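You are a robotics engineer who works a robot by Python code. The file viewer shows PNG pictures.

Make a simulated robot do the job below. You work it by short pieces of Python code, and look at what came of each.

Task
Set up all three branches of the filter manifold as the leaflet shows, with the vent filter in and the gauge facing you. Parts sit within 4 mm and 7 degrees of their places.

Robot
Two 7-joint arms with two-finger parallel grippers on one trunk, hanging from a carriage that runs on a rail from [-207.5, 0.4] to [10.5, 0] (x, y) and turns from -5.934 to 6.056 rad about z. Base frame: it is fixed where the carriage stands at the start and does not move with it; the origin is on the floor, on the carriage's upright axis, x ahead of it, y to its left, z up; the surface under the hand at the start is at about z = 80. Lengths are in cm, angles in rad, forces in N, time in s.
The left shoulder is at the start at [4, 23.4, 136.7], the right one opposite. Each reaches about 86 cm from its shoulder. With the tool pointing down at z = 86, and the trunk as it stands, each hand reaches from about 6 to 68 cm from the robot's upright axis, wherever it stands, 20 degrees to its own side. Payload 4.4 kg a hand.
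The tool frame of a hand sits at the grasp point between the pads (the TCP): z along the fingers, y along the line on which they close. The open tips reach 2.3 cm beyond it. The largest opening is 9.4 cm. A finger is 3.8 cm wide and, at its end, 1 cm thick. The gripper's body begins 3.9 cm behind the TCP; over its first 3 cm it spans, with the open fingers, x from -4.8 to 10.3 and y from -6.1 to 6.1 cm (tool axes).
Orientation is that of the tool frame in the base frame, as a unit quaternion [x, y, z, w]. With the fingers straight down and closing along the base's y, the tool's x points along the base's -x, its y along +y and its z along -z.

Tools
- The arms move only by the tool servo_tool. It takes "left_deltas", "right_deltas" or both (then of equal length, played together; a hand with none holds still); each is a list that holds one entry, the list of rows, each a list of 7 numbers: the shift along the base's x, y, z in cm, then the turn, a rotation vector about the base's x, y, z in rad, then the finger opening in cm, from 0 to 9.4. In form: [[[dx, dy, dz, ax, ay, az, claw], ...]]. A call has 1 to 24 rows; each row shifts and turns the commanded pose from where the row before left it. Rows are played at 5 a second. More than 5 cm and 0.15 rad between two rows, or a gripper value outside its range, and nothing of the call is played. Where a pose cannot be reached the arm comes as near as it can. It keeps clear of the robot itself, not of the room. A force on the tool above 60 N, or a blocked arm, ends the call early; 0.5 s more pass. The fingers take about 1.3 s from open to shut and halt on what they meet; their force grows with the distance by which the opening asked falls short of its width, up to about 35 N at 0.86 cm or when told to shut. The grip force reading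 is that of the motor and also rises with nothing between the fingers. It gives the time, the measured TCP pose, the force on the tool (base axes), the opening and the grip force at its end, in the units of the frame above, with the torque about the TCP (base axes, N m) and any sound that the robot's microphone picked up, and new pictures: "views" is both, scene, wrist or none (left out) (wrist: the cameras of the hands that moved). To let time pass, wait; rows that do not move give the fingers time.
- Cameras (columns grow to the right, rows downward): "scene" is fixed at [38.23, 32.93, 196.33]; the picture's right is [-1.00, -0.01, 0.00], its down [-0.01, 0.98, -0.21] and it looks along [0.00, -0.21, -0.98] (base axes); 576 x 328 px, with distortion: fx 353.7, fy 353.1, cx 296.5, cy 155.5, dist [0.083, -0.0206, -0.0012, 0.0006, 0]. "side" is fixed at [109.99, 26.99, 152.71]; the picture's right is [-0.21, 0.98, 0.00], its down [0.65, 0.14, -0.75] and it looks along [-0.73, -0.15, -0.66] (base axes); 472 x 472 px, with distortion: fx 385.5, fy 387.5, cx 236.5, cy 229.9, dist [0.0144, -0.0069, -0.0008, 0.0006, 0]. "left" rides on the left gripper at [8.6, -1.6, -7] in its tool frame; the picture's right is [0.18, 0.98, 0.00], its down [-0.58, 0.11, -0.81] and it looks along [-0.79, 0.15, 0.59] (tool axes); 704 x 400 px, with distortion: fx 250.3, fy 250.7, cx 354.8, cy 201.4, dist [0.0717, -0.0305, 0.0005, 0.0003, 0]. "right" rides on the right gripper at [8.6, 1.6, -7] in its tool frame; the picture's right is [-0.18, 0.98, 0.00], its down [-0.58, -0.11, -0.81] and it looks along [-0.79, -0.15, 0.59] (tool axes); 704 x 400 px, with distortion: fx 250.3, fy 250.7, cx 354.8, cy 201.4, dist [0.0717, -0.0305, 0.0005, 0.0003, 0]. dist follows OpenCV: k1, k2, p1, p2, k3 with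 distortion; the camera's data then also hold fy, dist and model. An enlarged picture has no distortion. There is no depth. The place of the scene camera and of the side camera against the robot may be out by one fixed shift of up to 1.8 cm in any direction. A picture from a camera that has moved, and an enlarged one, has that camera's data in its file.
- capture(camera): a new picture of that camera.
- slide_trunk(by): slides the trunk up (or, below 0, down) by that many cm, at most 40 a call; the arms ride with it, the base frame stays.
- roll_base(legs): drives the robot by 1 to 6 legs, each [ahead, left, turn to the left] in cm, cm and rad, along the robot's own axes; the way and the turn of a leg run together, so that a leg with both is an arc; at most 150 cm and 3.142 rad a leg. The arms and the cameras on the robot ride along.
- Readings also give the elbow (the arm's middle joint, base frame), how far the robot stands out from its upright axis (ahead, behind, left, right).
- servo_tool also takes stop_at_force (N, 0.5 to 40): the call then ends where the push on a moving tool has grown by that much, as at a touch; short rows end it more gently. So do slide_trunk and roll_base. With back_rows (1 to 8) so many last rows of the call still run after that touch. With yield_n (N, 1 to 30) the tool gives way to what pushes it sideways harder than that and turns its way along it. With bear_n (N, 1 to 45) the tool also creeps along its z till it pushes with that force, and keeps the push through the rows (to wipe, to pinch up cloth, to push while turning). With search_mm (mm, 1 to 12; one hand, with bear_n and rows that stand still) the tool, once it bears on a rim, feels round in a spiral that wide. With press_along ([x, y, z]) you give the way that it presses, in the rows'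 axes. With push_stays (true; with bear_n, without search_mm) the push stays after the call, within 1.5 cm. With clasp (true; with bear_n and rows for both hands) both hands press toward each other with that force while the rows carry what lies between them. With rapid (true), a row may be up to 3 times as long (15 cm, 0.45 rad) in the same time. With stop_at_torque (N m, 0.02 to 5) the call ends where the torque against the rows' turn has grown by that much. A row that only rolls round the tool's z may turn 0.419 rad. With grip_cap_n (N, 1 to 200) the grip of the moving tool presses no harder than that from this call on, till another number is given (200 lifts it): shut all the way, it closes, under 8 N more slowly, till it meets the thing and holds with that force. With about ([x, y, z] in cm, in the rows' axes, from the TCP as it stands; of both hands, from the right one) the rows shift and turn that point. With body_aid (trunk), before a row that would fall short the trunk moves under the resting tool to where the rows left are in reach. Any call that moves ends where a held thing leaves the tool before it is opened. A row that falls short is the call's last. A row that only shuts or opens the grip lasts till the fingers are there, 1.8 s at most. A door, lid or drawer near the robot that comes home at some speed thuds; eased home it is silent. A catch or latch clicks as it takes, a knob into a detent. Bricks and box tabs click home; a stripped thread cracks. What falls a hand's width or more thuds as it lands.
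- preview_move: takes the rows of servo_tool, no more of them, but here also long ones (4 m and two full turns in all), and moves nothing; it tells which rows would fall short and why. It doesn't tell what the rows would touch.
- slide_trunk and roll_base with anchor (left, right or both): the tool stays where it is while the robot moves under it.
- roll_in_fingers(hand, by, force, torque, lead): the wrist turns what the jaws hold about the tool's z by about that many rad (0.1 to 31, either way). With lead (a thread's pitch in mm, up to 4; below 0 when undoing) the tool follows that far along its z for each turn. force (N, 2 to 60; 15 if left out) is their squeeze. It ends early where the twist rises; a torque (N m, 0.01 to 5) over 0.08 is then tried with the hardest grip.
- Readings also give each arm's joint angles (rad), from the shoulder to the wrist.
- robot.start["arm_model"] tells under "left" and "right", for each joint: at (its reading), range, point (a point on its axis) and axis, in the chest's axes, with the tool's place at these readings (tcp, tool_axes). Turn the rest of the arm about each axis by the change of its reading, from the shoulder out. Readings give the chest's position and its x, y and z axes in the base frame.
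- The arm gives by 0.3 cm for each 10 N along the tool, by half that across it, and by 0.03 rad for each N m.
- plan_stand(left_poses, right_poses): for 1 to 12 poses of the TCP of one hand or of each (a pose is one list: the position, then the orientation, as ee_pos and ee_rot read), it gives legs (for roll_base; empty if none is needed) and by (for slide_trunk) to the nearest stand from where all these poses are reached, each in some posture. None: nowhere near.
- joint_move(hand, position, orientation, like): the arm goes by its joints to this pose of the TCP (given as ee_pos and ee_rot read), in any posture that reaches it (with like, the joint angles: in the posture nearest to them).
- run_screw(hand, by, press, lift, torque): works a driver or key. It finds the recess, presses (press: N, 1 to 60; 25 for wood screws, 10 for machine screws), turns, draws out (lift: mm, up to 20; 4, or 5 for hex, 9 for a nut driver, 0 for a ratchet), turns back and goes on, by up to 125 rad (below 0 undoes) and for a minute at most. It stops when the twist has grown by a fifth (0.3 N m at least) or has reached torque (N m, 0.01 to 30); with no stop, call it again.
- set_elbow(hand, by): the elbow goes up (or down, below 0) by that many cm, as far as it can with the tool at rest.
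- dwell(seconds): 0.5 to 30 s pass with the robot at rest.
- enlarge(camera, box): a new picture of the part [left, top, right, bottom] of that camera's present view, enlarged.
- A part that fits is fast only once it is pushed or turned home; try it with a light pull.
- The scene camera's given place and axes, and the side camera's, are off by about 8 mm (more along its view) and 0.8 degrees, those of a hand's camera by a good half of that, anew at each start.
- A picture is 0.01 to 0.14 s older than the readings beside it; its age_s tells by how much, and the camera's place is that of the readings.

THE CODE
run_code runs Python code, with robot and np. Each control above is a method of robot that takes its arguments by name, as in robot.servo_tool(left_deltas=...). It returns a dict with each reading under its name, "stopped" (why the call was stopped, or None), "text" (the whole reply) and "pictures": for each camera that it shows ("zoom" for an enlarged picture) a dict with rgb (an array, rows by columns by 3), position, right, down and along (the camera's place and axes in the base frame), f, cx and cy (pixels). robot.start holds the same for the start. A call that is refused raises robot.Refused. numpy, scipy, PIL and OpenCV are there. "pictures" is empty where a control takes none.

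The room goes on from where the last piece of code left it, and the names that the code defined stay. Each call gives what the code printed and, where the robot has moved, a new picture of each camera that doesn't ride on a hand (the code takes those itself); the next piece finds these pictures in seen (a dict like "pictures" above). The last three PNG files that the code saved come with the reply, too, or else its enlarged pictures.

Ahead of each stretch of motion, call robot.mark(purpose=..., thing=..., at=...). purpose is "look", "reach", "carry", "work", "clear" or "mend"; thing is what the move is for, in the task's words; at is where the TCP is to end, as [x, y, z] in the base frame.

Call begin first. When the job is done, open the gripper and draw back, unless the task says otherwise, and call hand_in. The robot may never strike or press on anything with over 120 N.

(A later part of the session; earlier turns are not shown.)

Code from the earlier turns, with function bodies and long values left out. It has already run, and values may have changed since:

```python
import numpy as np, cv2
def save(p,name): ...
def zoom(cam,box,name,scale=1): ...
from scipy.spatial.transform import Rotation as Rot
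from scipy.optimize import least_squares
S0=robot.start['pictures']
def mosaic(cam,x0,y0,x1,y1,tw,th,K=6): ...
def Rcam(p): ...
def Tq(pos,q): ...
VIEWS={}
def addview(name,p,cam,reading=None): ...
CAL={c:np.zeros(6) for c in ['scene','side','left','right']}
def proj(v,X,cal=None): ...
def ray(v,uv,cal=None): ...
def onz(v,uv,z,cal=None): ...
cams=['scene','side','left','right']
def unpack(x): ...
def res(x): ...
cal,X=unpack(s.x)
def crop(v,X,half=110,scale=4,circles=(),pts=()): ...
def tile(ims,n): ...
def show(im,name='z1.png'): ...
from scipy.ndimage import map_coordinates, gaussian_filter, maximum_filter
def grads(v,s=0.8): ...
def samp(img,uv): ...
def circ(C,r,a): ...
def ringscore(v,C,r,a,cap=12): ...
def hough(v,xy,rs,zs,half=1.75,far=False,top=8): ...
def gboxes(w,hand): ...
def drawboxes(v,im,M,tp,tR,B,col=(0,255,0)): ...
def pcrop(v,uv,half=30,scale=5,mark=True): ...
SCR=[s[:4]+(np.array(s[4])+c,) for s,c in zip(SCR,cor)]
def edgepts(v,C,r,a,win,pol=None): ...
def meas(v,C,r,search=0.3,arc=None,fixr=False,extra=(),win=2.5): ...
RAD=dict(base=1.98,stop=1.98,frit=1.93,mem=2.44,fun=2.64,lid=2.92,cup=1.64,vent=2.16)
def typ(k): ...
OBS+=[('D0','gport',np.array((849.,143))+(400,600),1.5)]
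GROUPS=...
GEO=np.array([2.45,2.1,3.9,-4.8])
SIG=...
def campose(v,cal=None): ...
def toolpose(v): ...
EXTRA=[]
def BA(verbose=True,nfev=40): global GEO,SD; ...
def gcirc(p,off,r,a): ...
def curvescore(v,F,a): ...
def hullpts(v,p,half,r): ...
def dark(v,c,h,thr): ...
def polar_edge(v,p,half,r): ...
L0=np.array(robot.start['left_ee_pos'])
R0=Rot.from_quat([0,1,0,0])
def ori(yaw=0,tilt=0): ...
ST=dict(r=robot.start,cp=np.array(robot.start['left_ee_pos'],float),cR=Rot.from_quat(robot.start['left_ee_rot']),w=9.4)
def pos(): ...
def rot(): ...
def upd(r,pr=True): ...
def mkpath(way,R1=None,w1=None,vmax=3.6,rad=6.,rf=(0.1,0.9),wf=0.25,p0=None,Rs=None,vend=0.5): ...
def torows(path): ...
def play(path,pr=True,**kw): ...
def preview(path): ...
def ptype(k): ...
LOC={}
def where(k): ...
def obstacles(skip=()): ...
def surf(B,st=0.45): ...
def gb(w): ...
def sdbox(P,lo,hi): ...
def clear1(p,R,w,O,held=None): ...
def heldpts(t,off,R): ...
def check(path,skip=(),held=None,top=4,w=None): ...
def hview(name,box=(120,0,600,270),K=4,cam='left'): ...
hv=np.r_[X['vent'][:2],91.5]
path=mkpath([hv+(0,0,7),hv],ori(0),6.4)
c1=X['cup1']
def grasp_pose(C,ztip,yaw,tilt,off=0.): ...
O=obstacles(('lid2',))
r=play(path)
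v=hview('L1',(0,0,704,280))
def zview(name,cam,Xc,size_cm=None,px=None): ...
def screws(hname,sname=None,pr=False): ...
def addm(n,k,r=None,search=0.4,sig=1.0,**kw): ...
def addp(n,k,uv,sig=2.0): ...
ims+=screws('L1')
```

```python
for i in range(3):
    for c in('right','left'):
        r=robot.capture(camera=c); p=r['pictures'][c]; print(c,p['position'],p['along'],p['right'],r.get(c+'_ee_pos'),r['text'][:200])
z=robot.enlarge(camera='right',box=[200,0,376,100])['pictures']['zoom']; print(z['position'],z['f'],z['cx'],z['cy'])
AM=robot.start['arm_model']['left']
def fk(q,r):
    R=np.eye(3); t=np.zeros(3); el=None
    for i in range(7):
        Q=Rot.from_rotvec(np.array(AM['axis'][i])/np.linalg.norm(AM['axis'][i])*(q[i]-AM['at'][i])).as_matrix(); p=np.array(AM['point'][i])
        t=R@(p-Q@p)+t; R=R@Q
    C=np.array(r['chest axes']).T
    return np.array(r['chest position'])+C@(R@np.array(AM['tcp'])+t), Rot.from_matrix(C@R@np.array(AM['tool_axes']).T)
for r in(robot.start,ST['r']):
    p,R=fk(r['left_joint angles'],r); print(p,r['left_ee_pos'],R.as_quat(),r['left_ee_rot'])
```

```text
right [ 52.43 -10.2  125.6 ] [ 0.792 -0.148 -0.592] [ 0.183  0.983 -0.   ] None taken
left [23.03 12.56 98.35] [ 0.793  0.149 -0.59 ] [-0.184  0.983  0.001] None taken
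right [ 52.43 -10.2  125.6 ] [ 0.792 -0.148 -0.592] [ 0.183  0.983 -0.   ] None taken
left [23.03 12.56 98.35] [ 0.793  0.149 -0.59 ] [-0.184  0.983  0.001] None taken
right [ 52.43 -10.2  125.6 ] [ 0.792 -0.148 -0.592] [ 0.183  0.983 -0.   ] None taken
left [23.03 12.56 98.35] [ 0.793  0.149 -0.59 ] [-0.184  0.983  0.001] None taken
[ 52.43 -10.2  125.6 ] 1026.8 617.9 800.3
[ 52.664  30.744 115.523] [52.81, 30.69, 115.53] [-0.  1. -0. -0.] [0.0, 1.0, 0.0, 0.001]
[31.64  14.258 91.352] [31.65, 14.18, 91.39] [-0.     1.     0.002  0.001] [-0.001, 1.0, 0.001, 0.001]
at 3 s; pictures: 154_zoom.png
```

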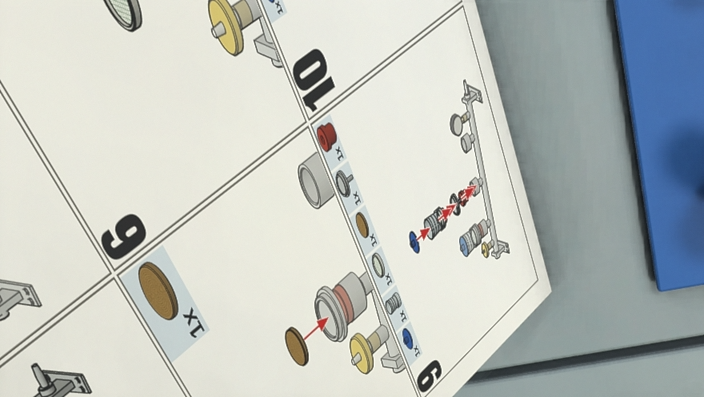

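```python
def mount(h):
    s=-1 if h=='left' else 1; P=np.array([8.6,1.6*s,-7.]); a=np.array([-8.6,-1.6*s,6.42]); a/=np.linalg.norm(a); r=np.cross(a,[0,0,-1.]); r/=np.linalg.norm(r); r*=np.sign(r[1]); return P,np.stack([r,np.cross(a,r),a],1)
print(mount('left'))
def fuse(v):
    mp,mR=mount(v['cam']); R2=v['R']@mR.T; p2=v['P']-R2@mp
    dR=Rot.from_matrix(R2@v['tR'].T).as_rotvec(); v['dd']=(p2-v['tp'],dR*1000)
    v['tp']=(v['tp']+p2)/2; v['tR']=Rot.from_rotvec(dR*0.6).as_matrix()@v['tR']; v['P']=v['tp']+v['tR']@mp; v['R']=v['tR']@mR
_add0=addview
def addview(name,p,cam,reading=None):
    v=_add0(name,p,cam,reading)
    if 'tp' in v: fuse(v); v['w']=reading[cam+'_width']
    return v
for n in('L0','R0','L1'): fuse(VIEWS[n]); print(n,VIEWS[n]['dd'])
PSIG=np.array([.06,.06,.06,.0015,.0015,.0015])
TIP=[('L0',9.4,-1,(981,485)),('L0',9.4,1,(1852,614)),('L1',6.4,-1,(1122,503)),('L1',6.4,1,(1737,596)),('R0',9.4,-1,(922,546)),('R0',9.4,1,(1908,396))]
FAR=[('L0',9.4,1,(1702,793)),('L1',6.4,1,(1607,775)),('R0',9.4,-1,(1098,752))]
show(tile([pcrop(VIEWS[t[0]],t[3],60,4) for t in TIP+FAR],4))
```

```text
(array([ 8.6, -1.6, -7. ]), array([[ 0.183, -0.582, -0.793],
       [ 0.983,  0.108,  0.147],
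       [ 0.   , -0.806,  0.592]]))
L0 (array([-0.061,  0.171, -0.021]), array([-0.491,  2.057,  0.553]))
R0 (array([ 0.001, -0.102,  0.001]), array([-0.112, -0.095, -0.102]))
L1 (array([-0.012, -0.002, -0.026]), array([-0.6  ,  0.677, -1.013]))
at 3 s; pictures: z1.png
```

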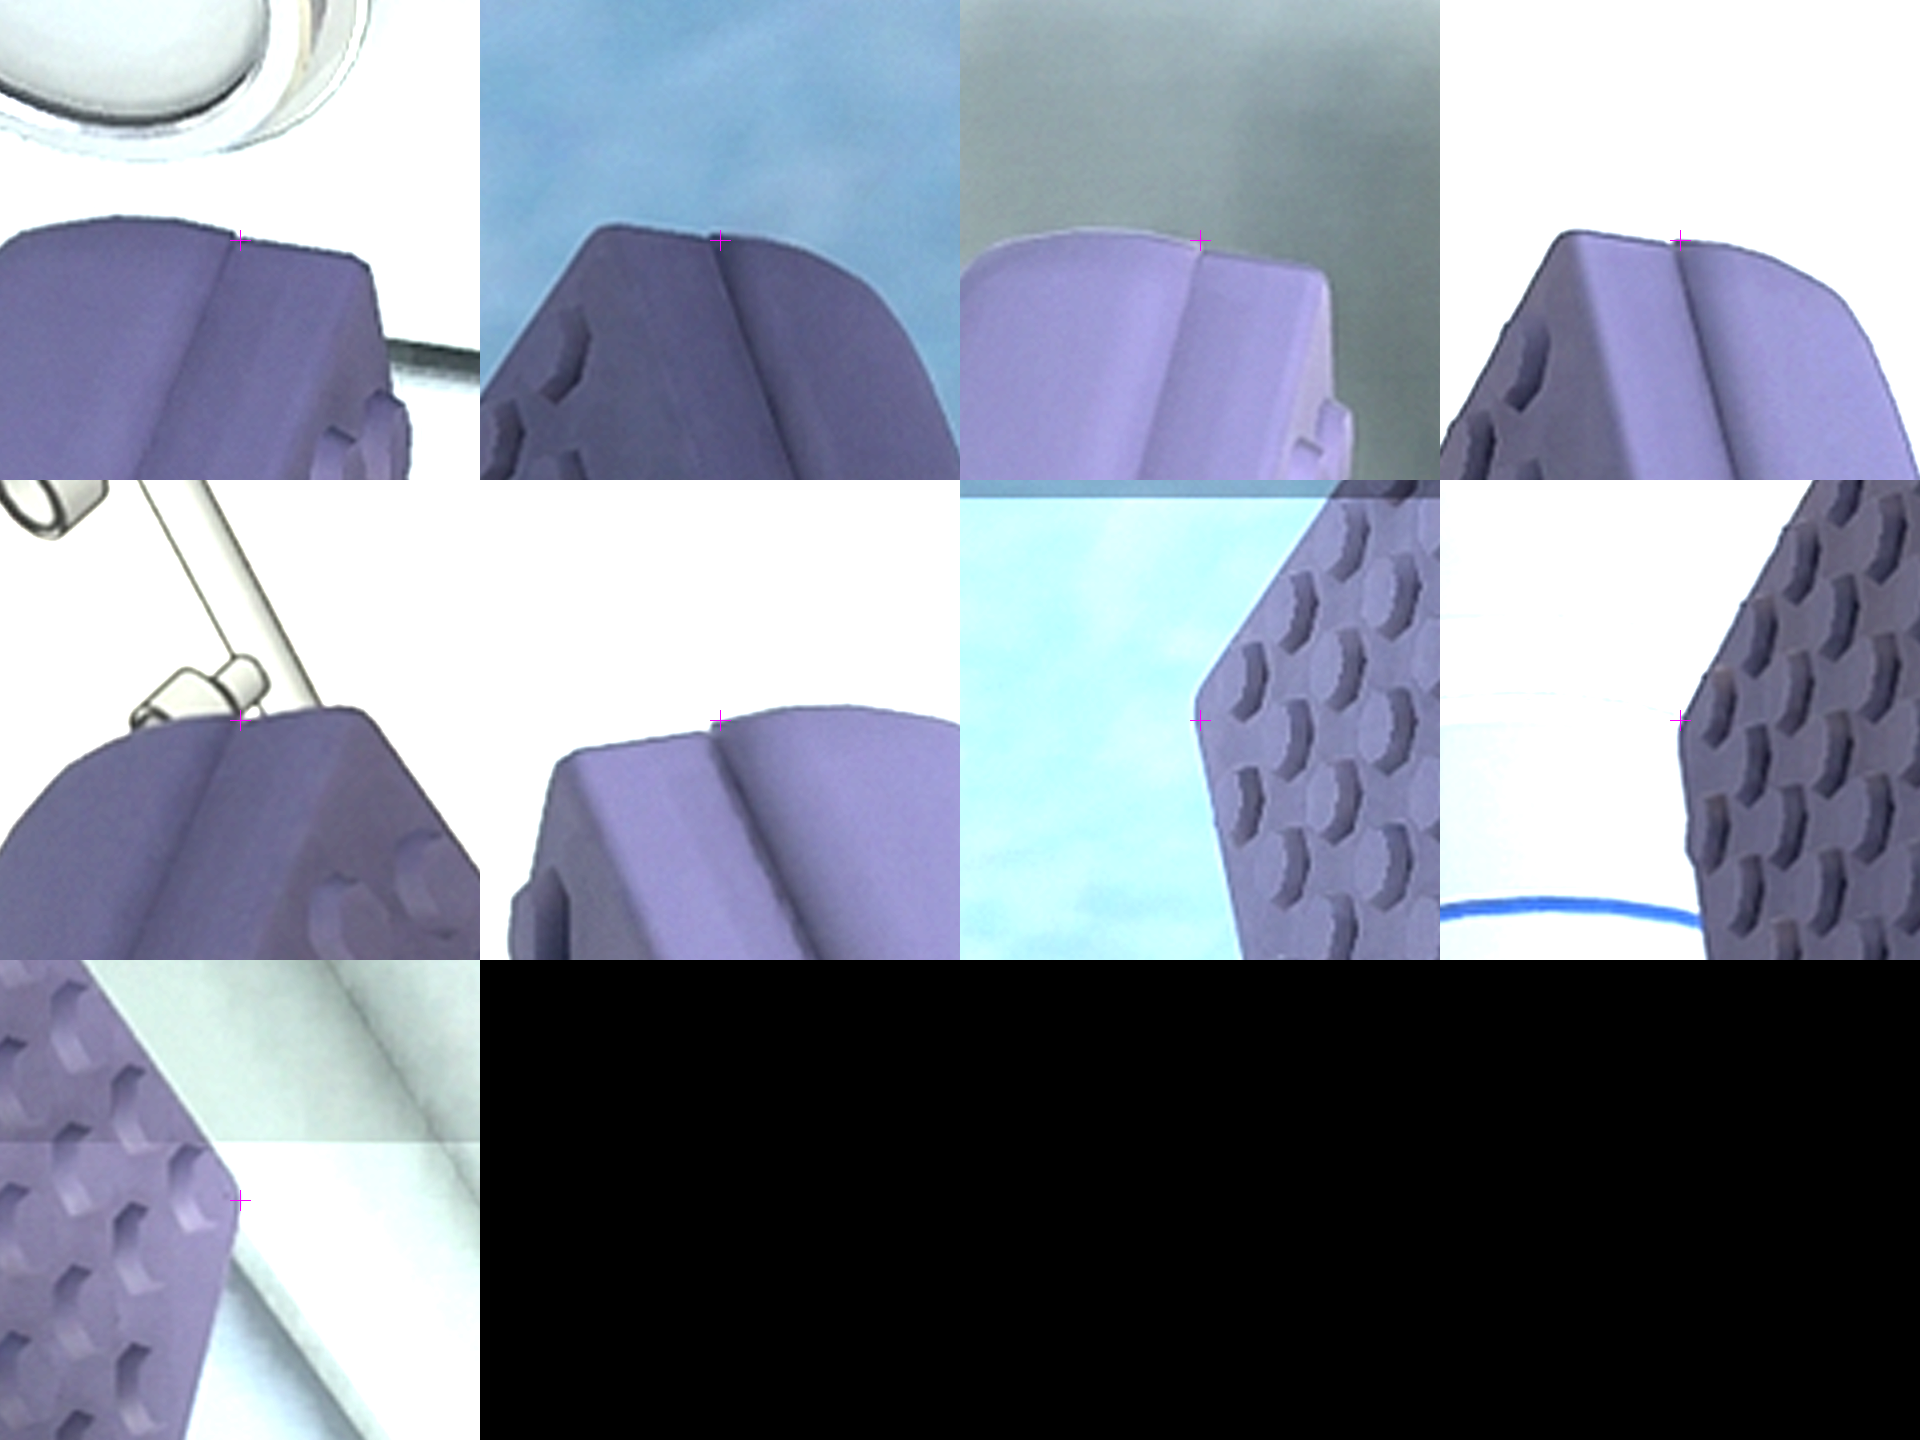

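```python
TIP=[('L0',9.4,-1,(981,484.5)),('L0',9.4,1,(1850,613.5)),('L1',6.4,-1,(1122.5,505.5)),('L1',6.4,1,(1735.5,597)),('R0',9.4,-1,(921.5,545.5)),('R0',9.4,1,(1905.5,398.5))]
FAR=[('L0',9.4,1,(1701,789)),('L1',6.4,1,(1607,778)),('R0',9.4,-1,(1097.5,751))]
GEO=np.r_[GEO[:4],1.8,0.4,2.27,0.1]
def BA(verbose=True,nfev=40):
    global GEO,SD
    names=sorted({o[1] for o in OBS}); hv=[n for n in VIEWS if 'tp' in VIEWS[n] and (any(o[0]==n for o in OBS) or any(s[1]==n for s in SCR))]
    byv={}
    for o in OBS: byv.setdefault(o[0],[]).append(o)
    pre={n:(np.array([names.index(o[1]) for o in L]),np.array([o[2] for o in L]),np.array([o[3] for o in L])[:,None]) for n,L in byv.items()}
    grs=[[names.index(k) for k in g if k in names] for g in GROUPS]; grs=[g for g in grs if len(g)>1]
    n1=32; n0=n1+6*len(hv)
    def setx(x):
        for i,c in enumerate(cams): CAL[c]=x[6*i:6*i+6].copy()
        for i,n in enumerate(hv): VIEWS[n]['e']=x[n1+6*i:n1+6+6*i].copy()
        return x[24:32],x[n0:].reshape(-1,3)
    def res(x):
        g,P=setx(x); r=[((proj(VIEWS[n],P[i])-uv)/s).ravel() for n,(i,uv,s) in pre.items()]
        for n,h,sx,iy,uv in SCR:
            tp,tR=toolpose(VIEWS[h]); r.append((proj(VIEWS[n],tp+tR@np.array([sx*g[0],np.sign(iy)*g[abs(iy)],g[3]]))-uv)/(1.5 if n==h else 0.8))
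        for L,sx,d,sg in((TIP,1,g[5],1.5),(FAR,-1,g[7],3)):
            for n,w,sy,uv in L:
                tp,tR=toolpose(VIEWS[n]); r.append((proj(VIEWS[n],tp+tR@np.array([sx*g[4],sy*(w/2+d),g[6]]))-uv)/sg)
        r.append([(g[6]-2.26)/.04,(g[4]-1.82)/.1])
        r+=[CAL[c]/np.array(SIG[c]) for c in cams]+[VIEWS[n]['e']/(PSIG*VIEWS[n].get('ps',1)) for n in hv]
        for gi in grs: z=P[gi,2]; r.append((z-z.mean())/0.015)
        Xd=dict(zip(names,P))
        for f in EXTRA: r.append(np.atleast_1d(f(Xd)))
        r.append(((P-P0)/5).ravel())
        return np.concatenate(r)
    P0=np.array([X[k] for k in names])
    x0=np.concatenate([CAL[c] for c in cams]+[GEO]+[VIEWS[n].get('e',np.zeros(6)) for n in hv]+[P0.ravel()])
    s=least_squares(res,x0,loss='soft_l1',f_scale=1.5,x_scale='jac',max_nfev=nfev)
    g,P=setx(s.x); GEO=g.copy()
    for k,p in zip(names,P): X[k]=p.copy()
    cov=np.linalg.pinv(s.jac.T@s.jac); sd=np.sqrt(np.diag(cov)); SD=dict(zip(names,sd[n0:].reshape(-1,3)))
    if verbose:
        print('cost',round(s.cost,1),'n',len(s.fun)-len(s.x),'geo',GEO)
        for i,c in enumerate(cams[:3]): print(c,CAL[c][:3],CAL[c][3:]*1000,'sd',sd[6*i:6*i+3],sd[6*i+3:6*i+6]*1000)
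        for n in hv[-6:]: print(n,VIEWS[n]['e'][:3],VIEWS[n]['e'][3:]*1000)
        print('bad',[(o[0],o[1],np.round(proj(VIEWS[o[0]],X[o[1]])-o[2],1).tolist()) for o in OBS if np.linalg.norm(proj(VIEWS[o[0]],X[o[1]])-o[2])>2.5*o[3]])
BA()
for k in['vent','vent.tip','vport','cup1','cup2','cup3','gport','mem1','m1']: print(k,X[k],SD[k])
print(toolpose(VIEWS['L1']))
```

```text
cost 25.8 n 261 geo [ 2.608  2.164  3.944 -4.838  1.856  0.421  2.249  0.077]
scene [-0.977  1.267  0.451] [ 15.993   8.089 -20.654] sd [0.208 0.157 0.17 ] [1.448 1.976 1.423]
side [ 0.773  1.299 -0.564] [-7.605  3.997 -1.133] sd [0.124 0.079 0.142] [0.83  1.402 1.173]
left [ 0.102 -0.458 -0.564] [-2.1   -2.619 -1.35 ] sd [0.014 0.044 0.052] [1.968 1.301 1.03 ]
L0 [-0.009 -0.064 -0.004] [-0.093 -0.445  0.545]
R0 [0.013 0.005 0.032] [ 0.444 -0.441  0.082]
L1 [-0.009  0.045 -0.022] [ 0.91   0.293 -0.633]
bad []
vent [31.743 14.205 83.436] [0.065 0.061 0.084]
vent.tip [31.728 14.202 84.869] [0.065 0.058 0.084]
vport [24.505 -7.706 88.428] [0.108 0.093 0.128]
cup1 [18.548 -7.697 90.409] [0.093 0.08  0.091]
cup2 [ 6.537 -7.688 90.41 ] [0.112 0.091 0.091]
cup3 [-5.492 -7.69  90.409] [0.181 0.115 0.092]
gport [-11.474  -7.588  88.428] [0.308 0.157 0.129]
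mem1 [21.702 15.817 80.738] [0.091 0.075 0.098]
m1 [ 76.403 -12.883  80.629] [0.088 0.082 0.089]
(array([31.635, 14.225, 91.355]), array([[-1.   , -0.001,  0.001],
       [-0.001,  1.   ,  0.003],
       [-0.001,  0.003, -1.   ]]))
at 3 s; pictures: none, as the robot has not moved
```

```python
def sync(n): ST['cp']=toolpose(VIEWS[n])[0].copy()
def hold(n=1,w=None): return [(ST['cp'].copy(),ST['cR'],ST['w'] if w is None else w)]*n
def grip(cap): return play(hold(1,0.),grip_cap_n=cap)
sync('L1')
g=np.r_[X['vent'][:2],84.6]
path=mkpath([g],w1=5.4,vmax=2.0,wf=0.0); print(len(path),check(path))
play(path); grip(25)
v=hview('L2',(200,60,520,280)); show(v['rgb'][100:1150,700:2200])
```

```text
6 [('vent', 0.51), ('base2', 3.78), ('mem1', 5.92), ('fun2', 6.42)]
t 4.9 pos [31.84 14.33 84.72] err [0.097 0.125 0.12 ] roterr(mrad) [ 2. -2.  2.] F [0.5, -0.1, -0.3] T [0.05, -0.02, 0.04] w 5.41 g 0.0 stop None
    ["left joints allow a turn about the tool's z of: [5.061, -2.967]"]
t 6.2 pos [31.82 14.33 84.7 ] err [0.077 0.125 0.1  ] roterr(mrad) [ 2. -2.  2.] F [0.8, -0.2, 0.1] T [0.03, -0.02, -0.01] w 4.25 g 18.8 stop None
    ["left joints allow a turn about the tool's z of: [5.061, -2.967]"]
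L2 camera in tool [ 8.6 -1.6 -7. ] rot [ 0.  0. -0.]
at 6 s; pictures: scene, side, z1.png
```

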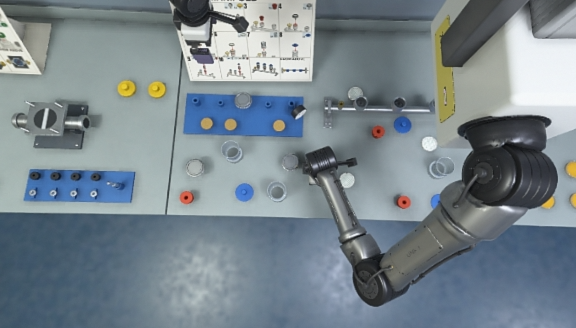

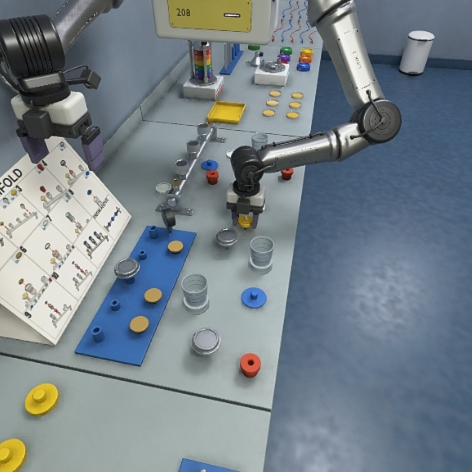

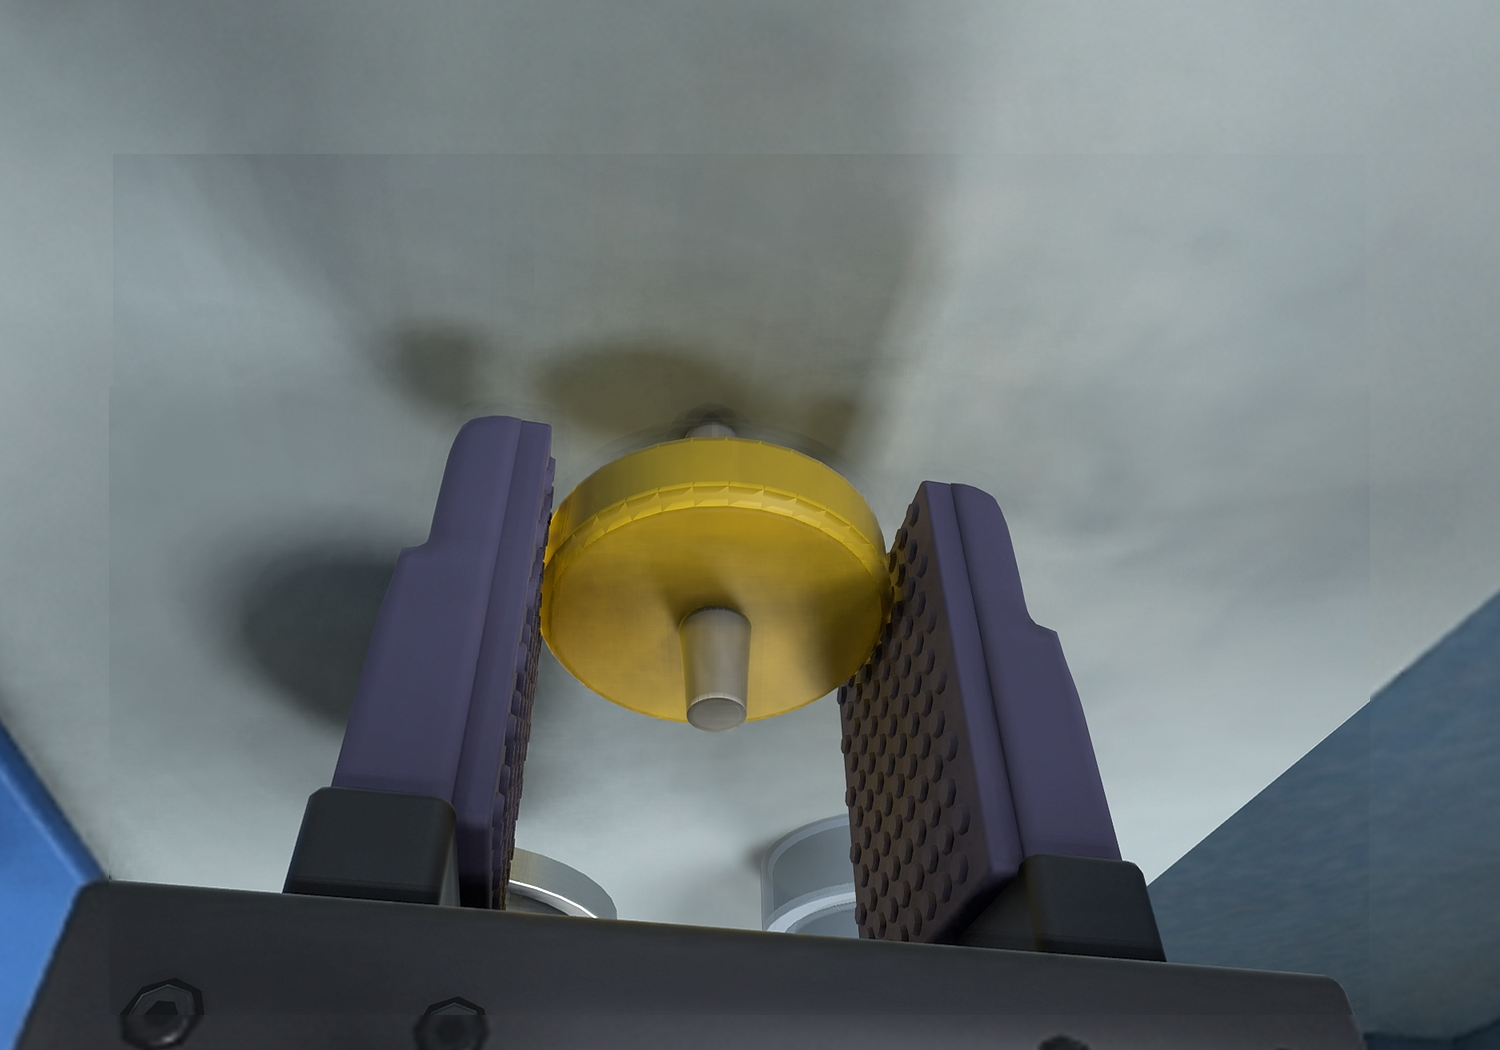

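```python
ST['cp']=np.array([31.85,14.37,84.735])
v=VIEWS['L2']; print(v['dd'],v['tp'])
C,r_,q=meas(v,X['vent']+(0,0,.05),2.05,0.25); print(C,r_,q,C-v['tp'])
C2,r2,q=meas(v,X['vent.tip'],0.3,0.3); print(C2,r2,q,C2-v['tp'])
P,_=campose(v)
print(hough(v,C[:2],np.arange(0.2,2.4,.01),np.arange(79.8,85.2,.01),half=1.2,top=10))
zv=zview('tmp','side',X['vent'])
show(tile([crop(v,C,200,2,[(C,r_),(C2,r2)],[C,(C[0],C[1],79.95)]),crop(zv,C,130,3,[(C,r_),(C2,r2)],[(C[0],C[1],z) for z in(80,81,82)])],2))
```

```text
(array([ 0.053, -0.034,  0.104]), array([ 2.67 ,  0.075, -1.56 ])) [31.846 14.313 84.752]
[31.98  14.372 83.486] 2.0669628968221714 0.5666666666666667 [ 0.134  0.058 -1.267]
[31.92  14.362 84.869] 0.3502836190482319 0.8 [0.074 0.049 0.117]
[(np.float64(0.33), np.float64(84.8), 5.49), (np.float64(0.29), np.float64(84.77), 5.43), (np.float64(0.2), np.float64(84.7), 5.05), (np.float64(2.23), np.float64(82.53), 4.01), (np.float64(2.21), np.float64(82.5), 4.0), (np.float64(0.39), np.float64(83.5), 3.89), (np.float64(2.08), np.float64(83.5), 3.86), (np.float64(0.33), np.float64(84.74), 3.81), (np.float64(0.47), np.float64(83.58), 3.75), (np.float64(0.2), np.float64(83.32), 3.58)]
at 6 s; pictures: z1.png
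```

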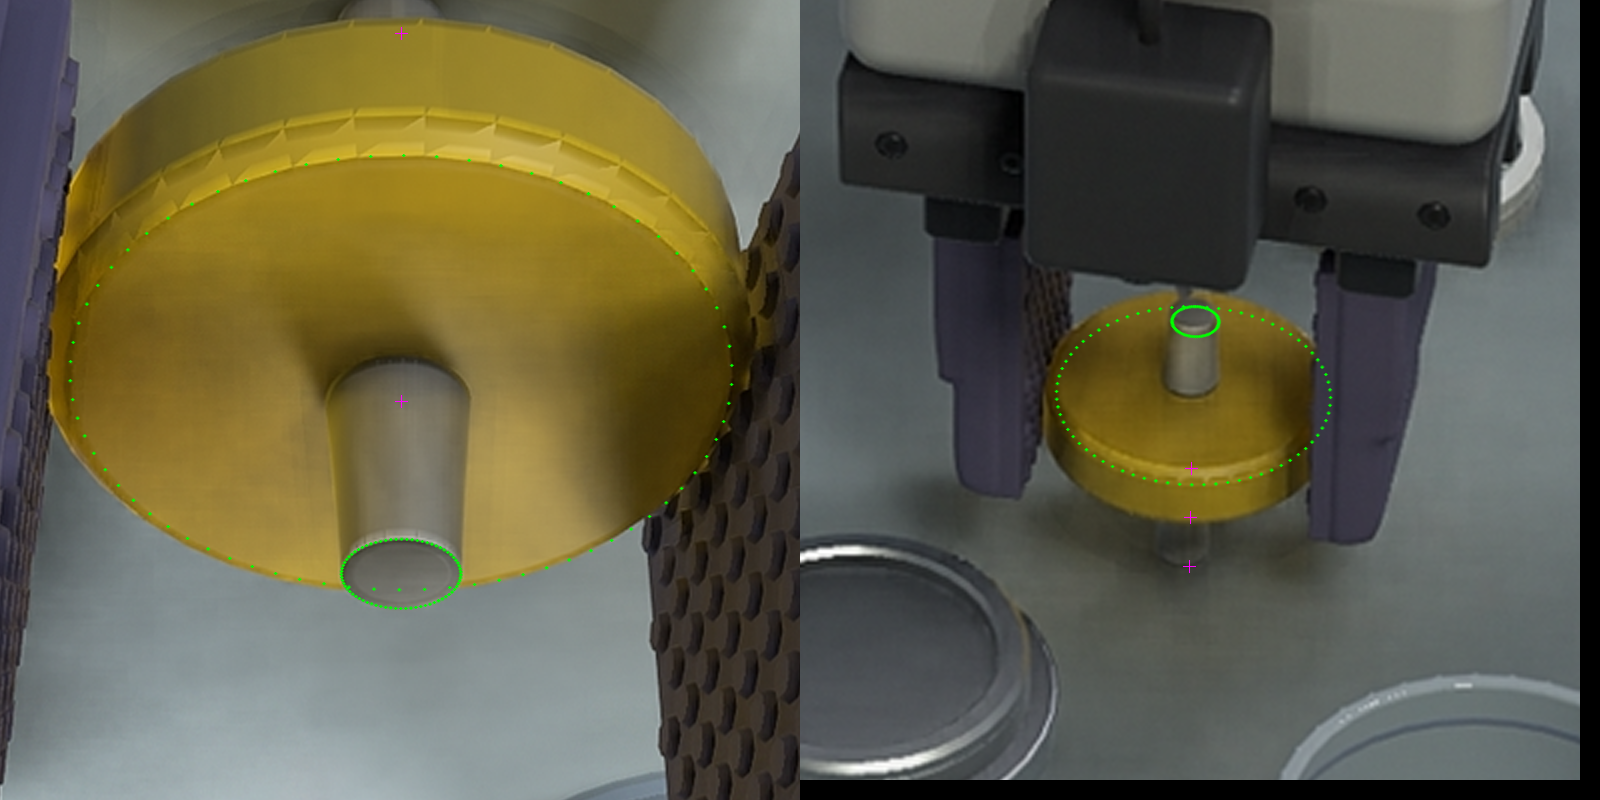

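```python
ims=screws('L2')
X['vent@2']=X['vent'].copy(); X['vent.tip@2']=X['vent.tip'].copy()
OBS.append(('L2','vent.tip@2',proj(VIEWS['L2'],C2),1.5))
ims.append(addm('D_L2','vent.tip@2',0.33,0.3))
ims.append(addm('D_L2','vent@2',2.16,0.3,arc=[(-80,80),(130,160),(200,230)]))
ims.append(addm('L2','vent@2',2.2,0.3,arc=[(-80,80),(120,240)],sig=4))
GROUPS+= [('vent','vent@2'),('vent.tip','vent.tip@2')]
PSIG=np.array([.08,.08,.08,.002,.002,.002])
BA(); show(tile(ims,3))
for k in['vent','vent.tip','vent@2','vent.tip@2','vport']: print(k,X[k],SD[k])
print(toolpose(VIEWS['L1'])[0],toolpose(VIEWS['L2']))
```

```text
screw -2 [-1.   0.5] 3.36
screw 1 [-1.   0.5] 3.42
screw 2 [-1.25  0.25] 3.6
D_L2 vent.tip@2 shift [-0.028  0.079] r 0.338 q 0.77
D_L2 vent@2 shift [-0.045  0.013] r 2.152 q 0.55
L2 vent@2 shift [0.194 0.105] r 2.21 q 0.39
cost 25.7 n 279 geo [ 2.605  2.163  3.941 -4.831  1.855  0.417  2.25   0.073]
scene [-1.009  1.242  0.481] [ 15.615   8.148 -20.205] sd [0.217 0.169 0.196] [1.538 2.033 1.542]
side [ 0.729  1.291 -0.547] [-7.629  4.623 -1.069] sd [0.137 0.086 0.167] [0.839 1.471 1.317]
left [ 0.104 -0.463 -0.554] [-2.33  -2.798 -1.255] sd [0.016 0.045 0.053] [2.104 1.398 1.067]
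L0 [-0.013 -0.071  0.001] [ 0.033 -0.804  0.636]
R0 [0.015 0.019 0.038] [ 0.785 -0.653 -0.014]
L1 [0.021 0.071 0.01 ] [ 1.502  0.248 -1.069]
L2 [-0.034 -0.031 -0.045] [0.158 0.021 0.002]
bad []
vent [31.776 14.234 83.487] [0.067 0.061 0.078]
vent.tip [31.754 14.229 84.914] [0.068 0.059 0.076]
vent@2 [31.768 14.254 83.491] [0.08  0.065 0.078]
vent.tip@2 [31.754 14.307 84.916] [0.075 0.058 0.075]
vport [24.53  -7.663 88.454] [0.111 0.095 0.128]
[31.665 14.25  91.387] (array([31.812, 14.282, 84.708]), array([[-1.   , -0.001,  0.002],
       [-0.001,  1.   ,  0.004],
       [-0.002,  0.004, -1.   ]]))
at 6 s; pictures: z1.png
```

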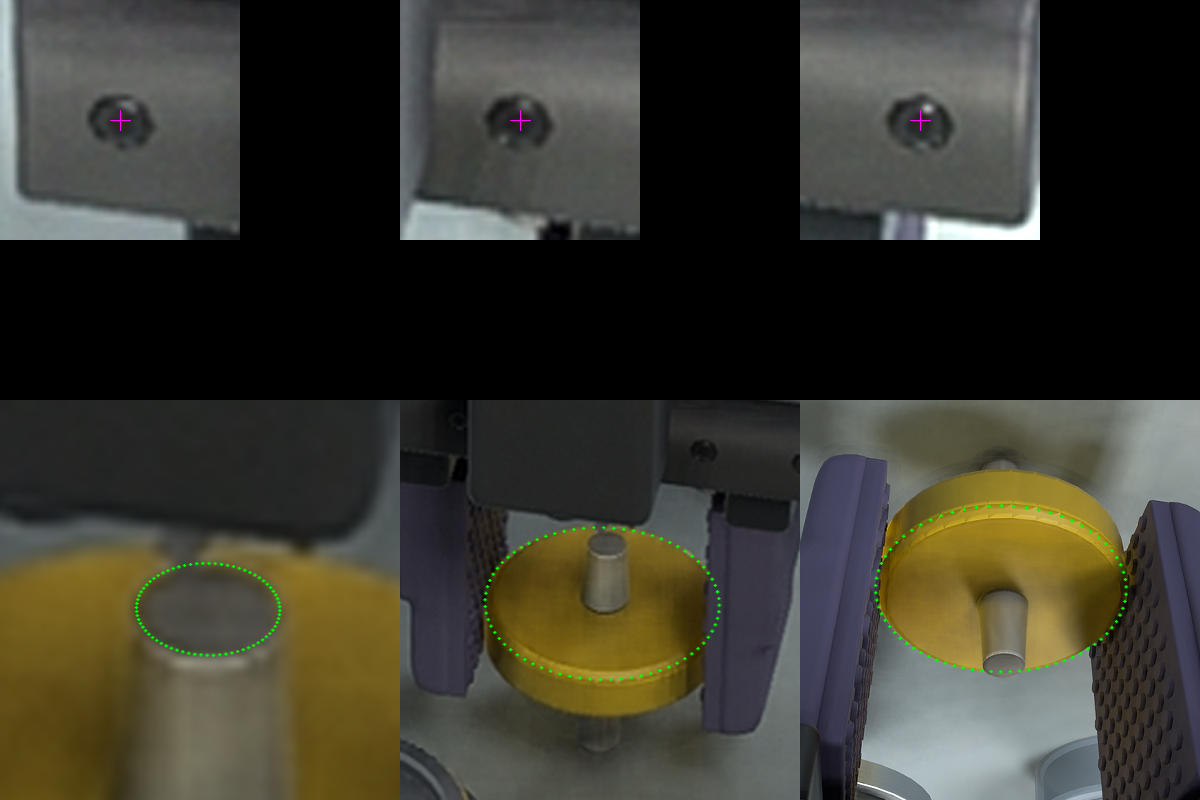

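```python
LOC['vent']=None
H=heldpts('vent',np.array([-.05,0,-1.22]),ST['cR'])
tgt=np.r_[X['vport'][:2]+(.05,0),94.2]
path=mkpath([ST['cp']+(0,0,10.5),tgt+(0,0,2.5),tgt],rad=[7,4])
print(len(path),check(path,held=H,w=4.3),preview(path))
robot.mark(purpose='carry',thing='vent filter to its port',at=[float(tgt[0]),float(tgt[1]),91.7])
play(path)
v=hview('L3',(120,0,600,280)); print(v['dd'])
ims=screws('L3'); zv=zview('D3','side',X['vport']+(0,0,2))
show(v['rgb'][0:1150,500:2400]); show(cv2.resize(zv['rgb'],None,fx=2,fy=2,interpolation=cv2.INTER_CUBIC),'z2.png')
```

```text
13 [('vport', 0.93), ('cup1', 2.25), ('base2', 3.8), ('tube', 4.2)] every row is in reach
t 9.3 pos [24.43 -7.6  94.13] err [-0.15   0.063 -0.07 ] roterr(mrad) [0. 2. 2.] F [0.5, 0.1, 0.0] T [-0.04, 0.0, -0.02] w 4.25 g 18.6 stop None
    ["left joints allow a turn about the tool's z of: [5.411, -2.094]"]
L3 camera in tool [ 8.6 -1.6 -7. ] rot [ 0.  0. -0.]
(array([ 0.069, -0.142, -0.053]), array([ 1.203, -0.208, -3.166]))
screw -2 [-3.5  -1.25] 1.98
screw 1 [-3.25 -1.25] 2.46
screw 2 [-3.25 -0.75] 3.0
at 9 s; pictures: scene, side, z1.png, z2.png
```

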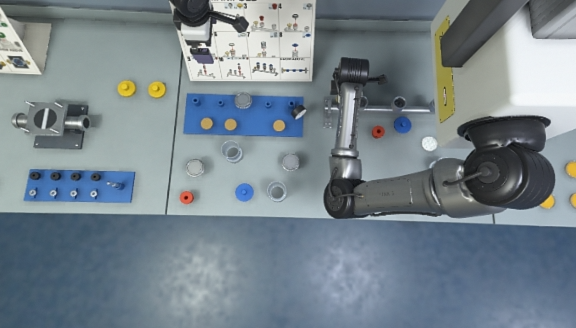

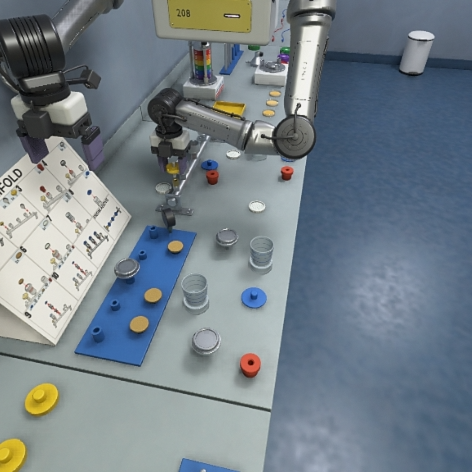

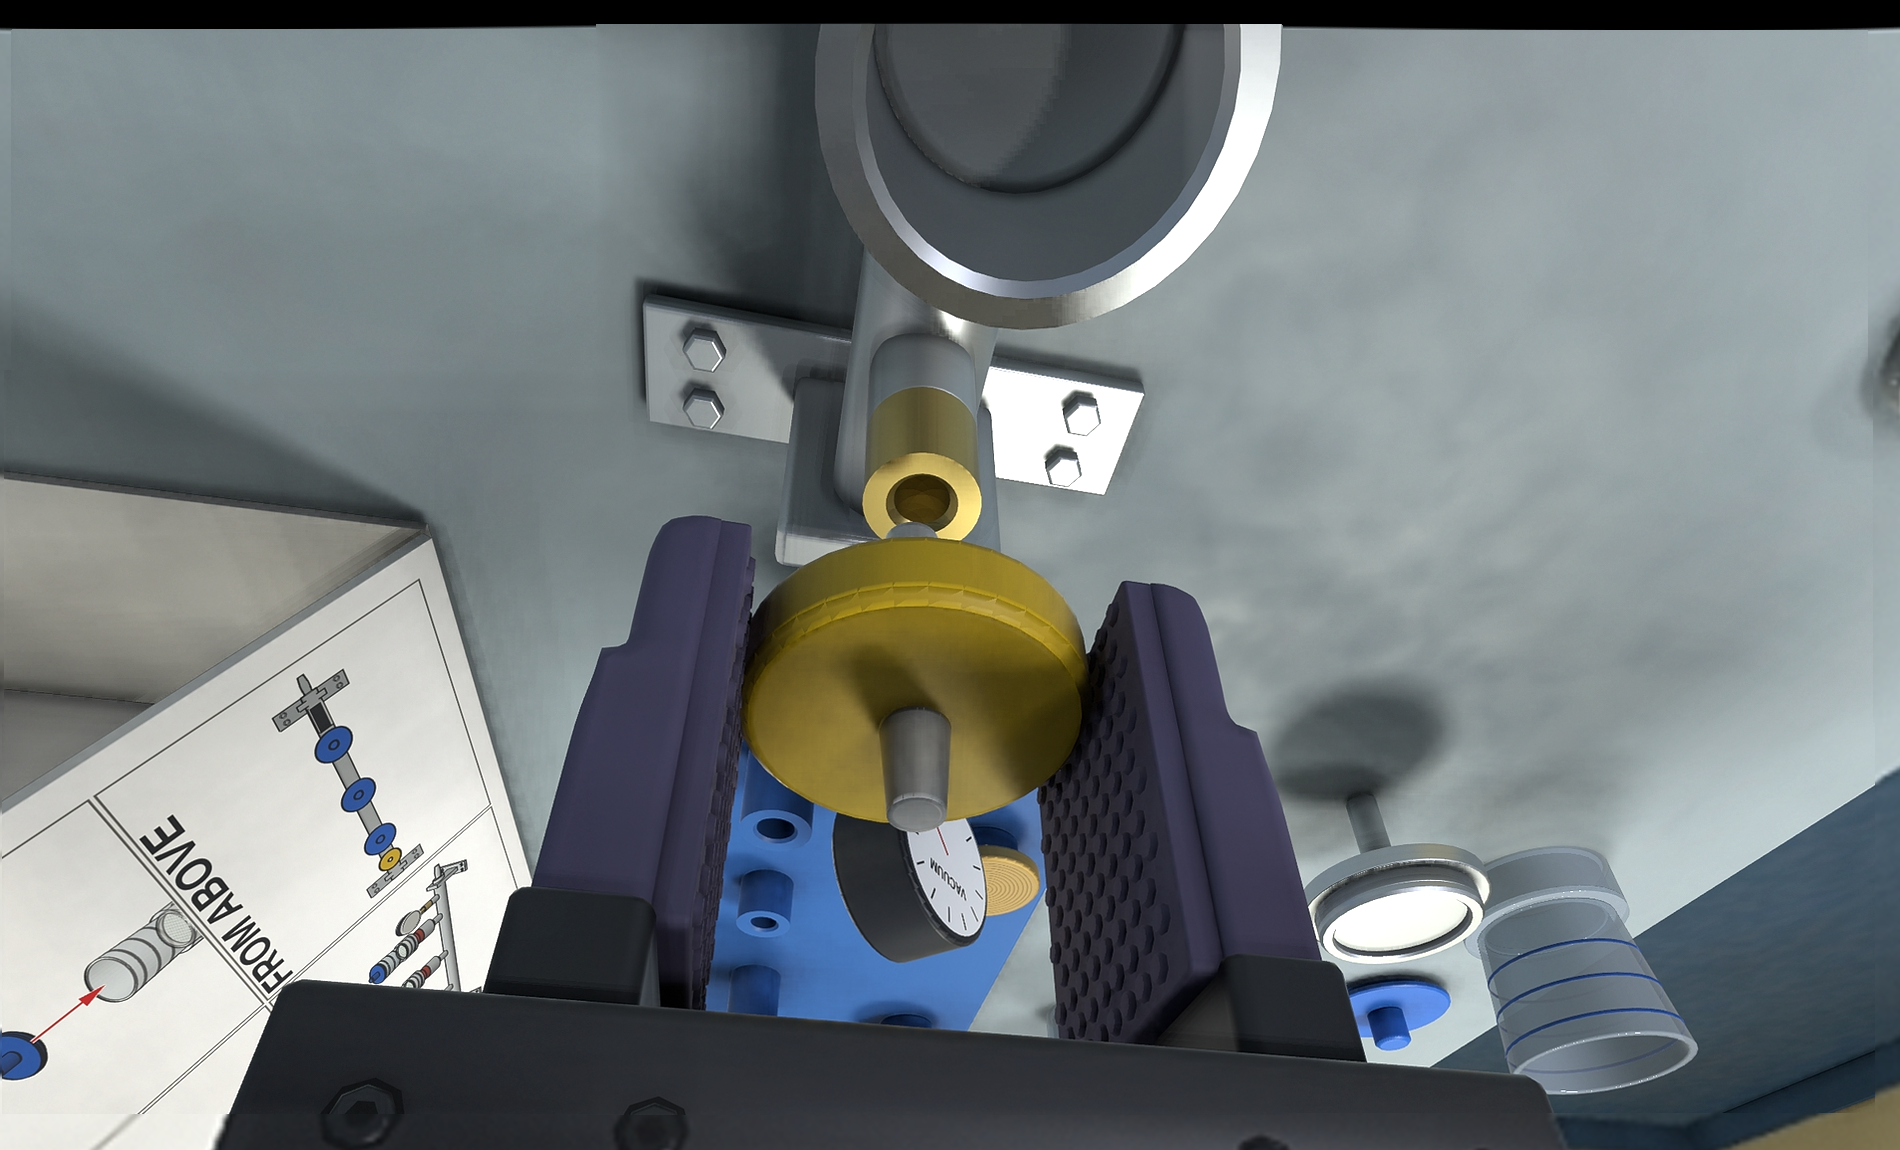

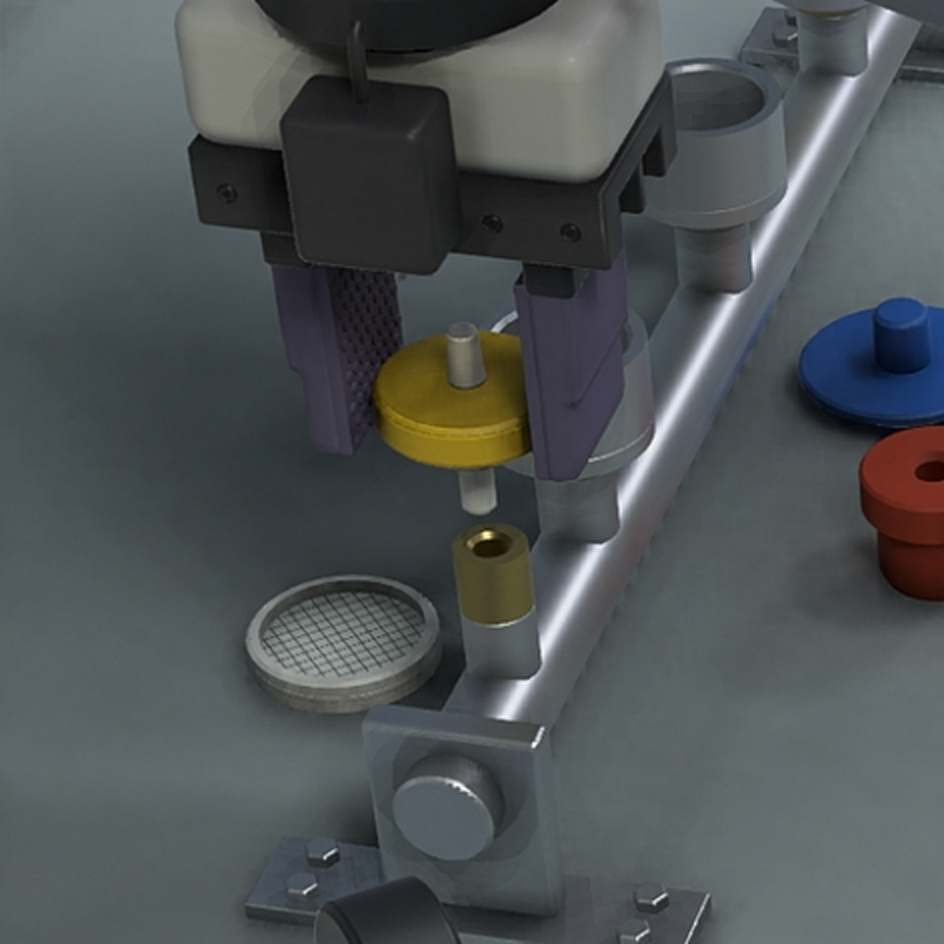

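```python
OBS[:]=[o for o in OBS if o[1]!='vport']
ims=[addm('L3','vport',0.53,0.4,sig=1),addm('S0','vport',0.53,0.15,sig=1),addm('D0','vport',0.53,0.15,sig=1),addm('D3','vport',0.53,0.15,sig=1)]
ims+=[addm('L3','cup1',1.64,0.4,arc=[(70,290)],sig=2),addm('L3','fun2',sig=1.5),addm('L3','base2',sig=2.5)]
addp('L3','sock5',(1277,828)); addp('L3','sock4',(1264,922))
tp=VIEWS['L3']['tp']; X['vent.tip@3']=tp+(-.05,0,.21); X['vent@3']=tp+(-.05,0,-1.22)
ims+=[addm('L3','vent.tip@3',0.35,0.3,sig=1.5),addm('D3','vent.tip@3',0.33,0.3)]
BA(); show(tile(ims,5))
for k in['vent.tip@3','vport','cup1']: print(k,X[k],SD[k])
tp,tR=toolpose(VIEWS['L3']); print(tp,X['vent.tip@3']-tp,Rot.from_matrix(tR@R0.as_matrix().T).as_rotvec()*1000)
T=X['vent.tip@3']
show(tile([crop(VIEWS['L3'],X['vport']+(0,0,1),120,3,[(T+(0,0,-4.93+.1),.35),(X['vport'],.88)]),crop(VIEWS['D3'],X['vport']+(0,0,1),60,6,[(T+(0,0,-4.93+.1),.35),(X['vport'],.88)])],2),'z2.png')
```

```text
L3 vport shift [-0.025  0.099] r 0.546 q 0.82
S0 vport shift [0.044 0.03 ] r 0.45 q 0.98
D0 vport shift [0.074 0.008] r 0.403 q 1.0
D3 vport shift [-0.078 -0.064] r 0.536 q 0.92
L3 cup1 shift [-0.099  0.09 ] r 1.621 q 0.94
L3 fun2 shift [0.026 0.116] r 2.763 q 0.44
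L3 base2 shift [-0.168  0.106] r 2.165 q 0.42
L3 sock5 off [ 4.104 -4.569]
L3 sock4 off [ 2.3   -2.918]
L3 vent.tip@3 shift [-0.006  0.023] r 0.348 q 0.71
D3 vent.tip@3 shift [-0.057 -0.116] r 0.336 q 0.77
cost 29.5 n 301 geo [ 2.612  2.161  3.938 -4.837  1.857  0.419  2.25   0.076]
scene [-1.059  1.259  0.485] [ 15.508   8.785 -19.661] sd [0.21  0.164 0.18 ] [1.488 1.913 1.405]
side [ 0.686  1.295 -0.524] [-7.623  5.351 -0.936] sd [0.13  0.085 0.161] [0.814 1.343 1.236]
left [ 0.107 -0.456 -0.558] [-1.782 -2.995 -1.219] sd [0.015 0.043 0.051] [1.817 1.334 1.034]
L0 [-0.011 -0.066 -0.008] [ 0.489 -0.753  0.418]
R0 [0.    0.035 0.021] [ 0.629 -0.506 -0.372]
L1 [0.011 0.101 0.   ] [ 1.94   0.355 -1.66 ]
L2 [-0.043 -0.002 -0.053] [0.087 0.02  0.036]
L3 [ 0.031 -0.074  0.044] [-0.565 -0.069  0.247]
bad []
vent.tip@3 [24.434 -7.72  94.362] [0.074 0.06  0.073]
vport [24.554 -7.634 88.468] [0.064 0.059 0.077]
cup1 [18.532 -7.624 90.402] [0.066 0.063 0.077]
[24.496 -7.744 94.148] [-0.062  0.024  0.215] [0.159 1.806 0.348]
at 9 s; pictures: z1.png, z2.png
```

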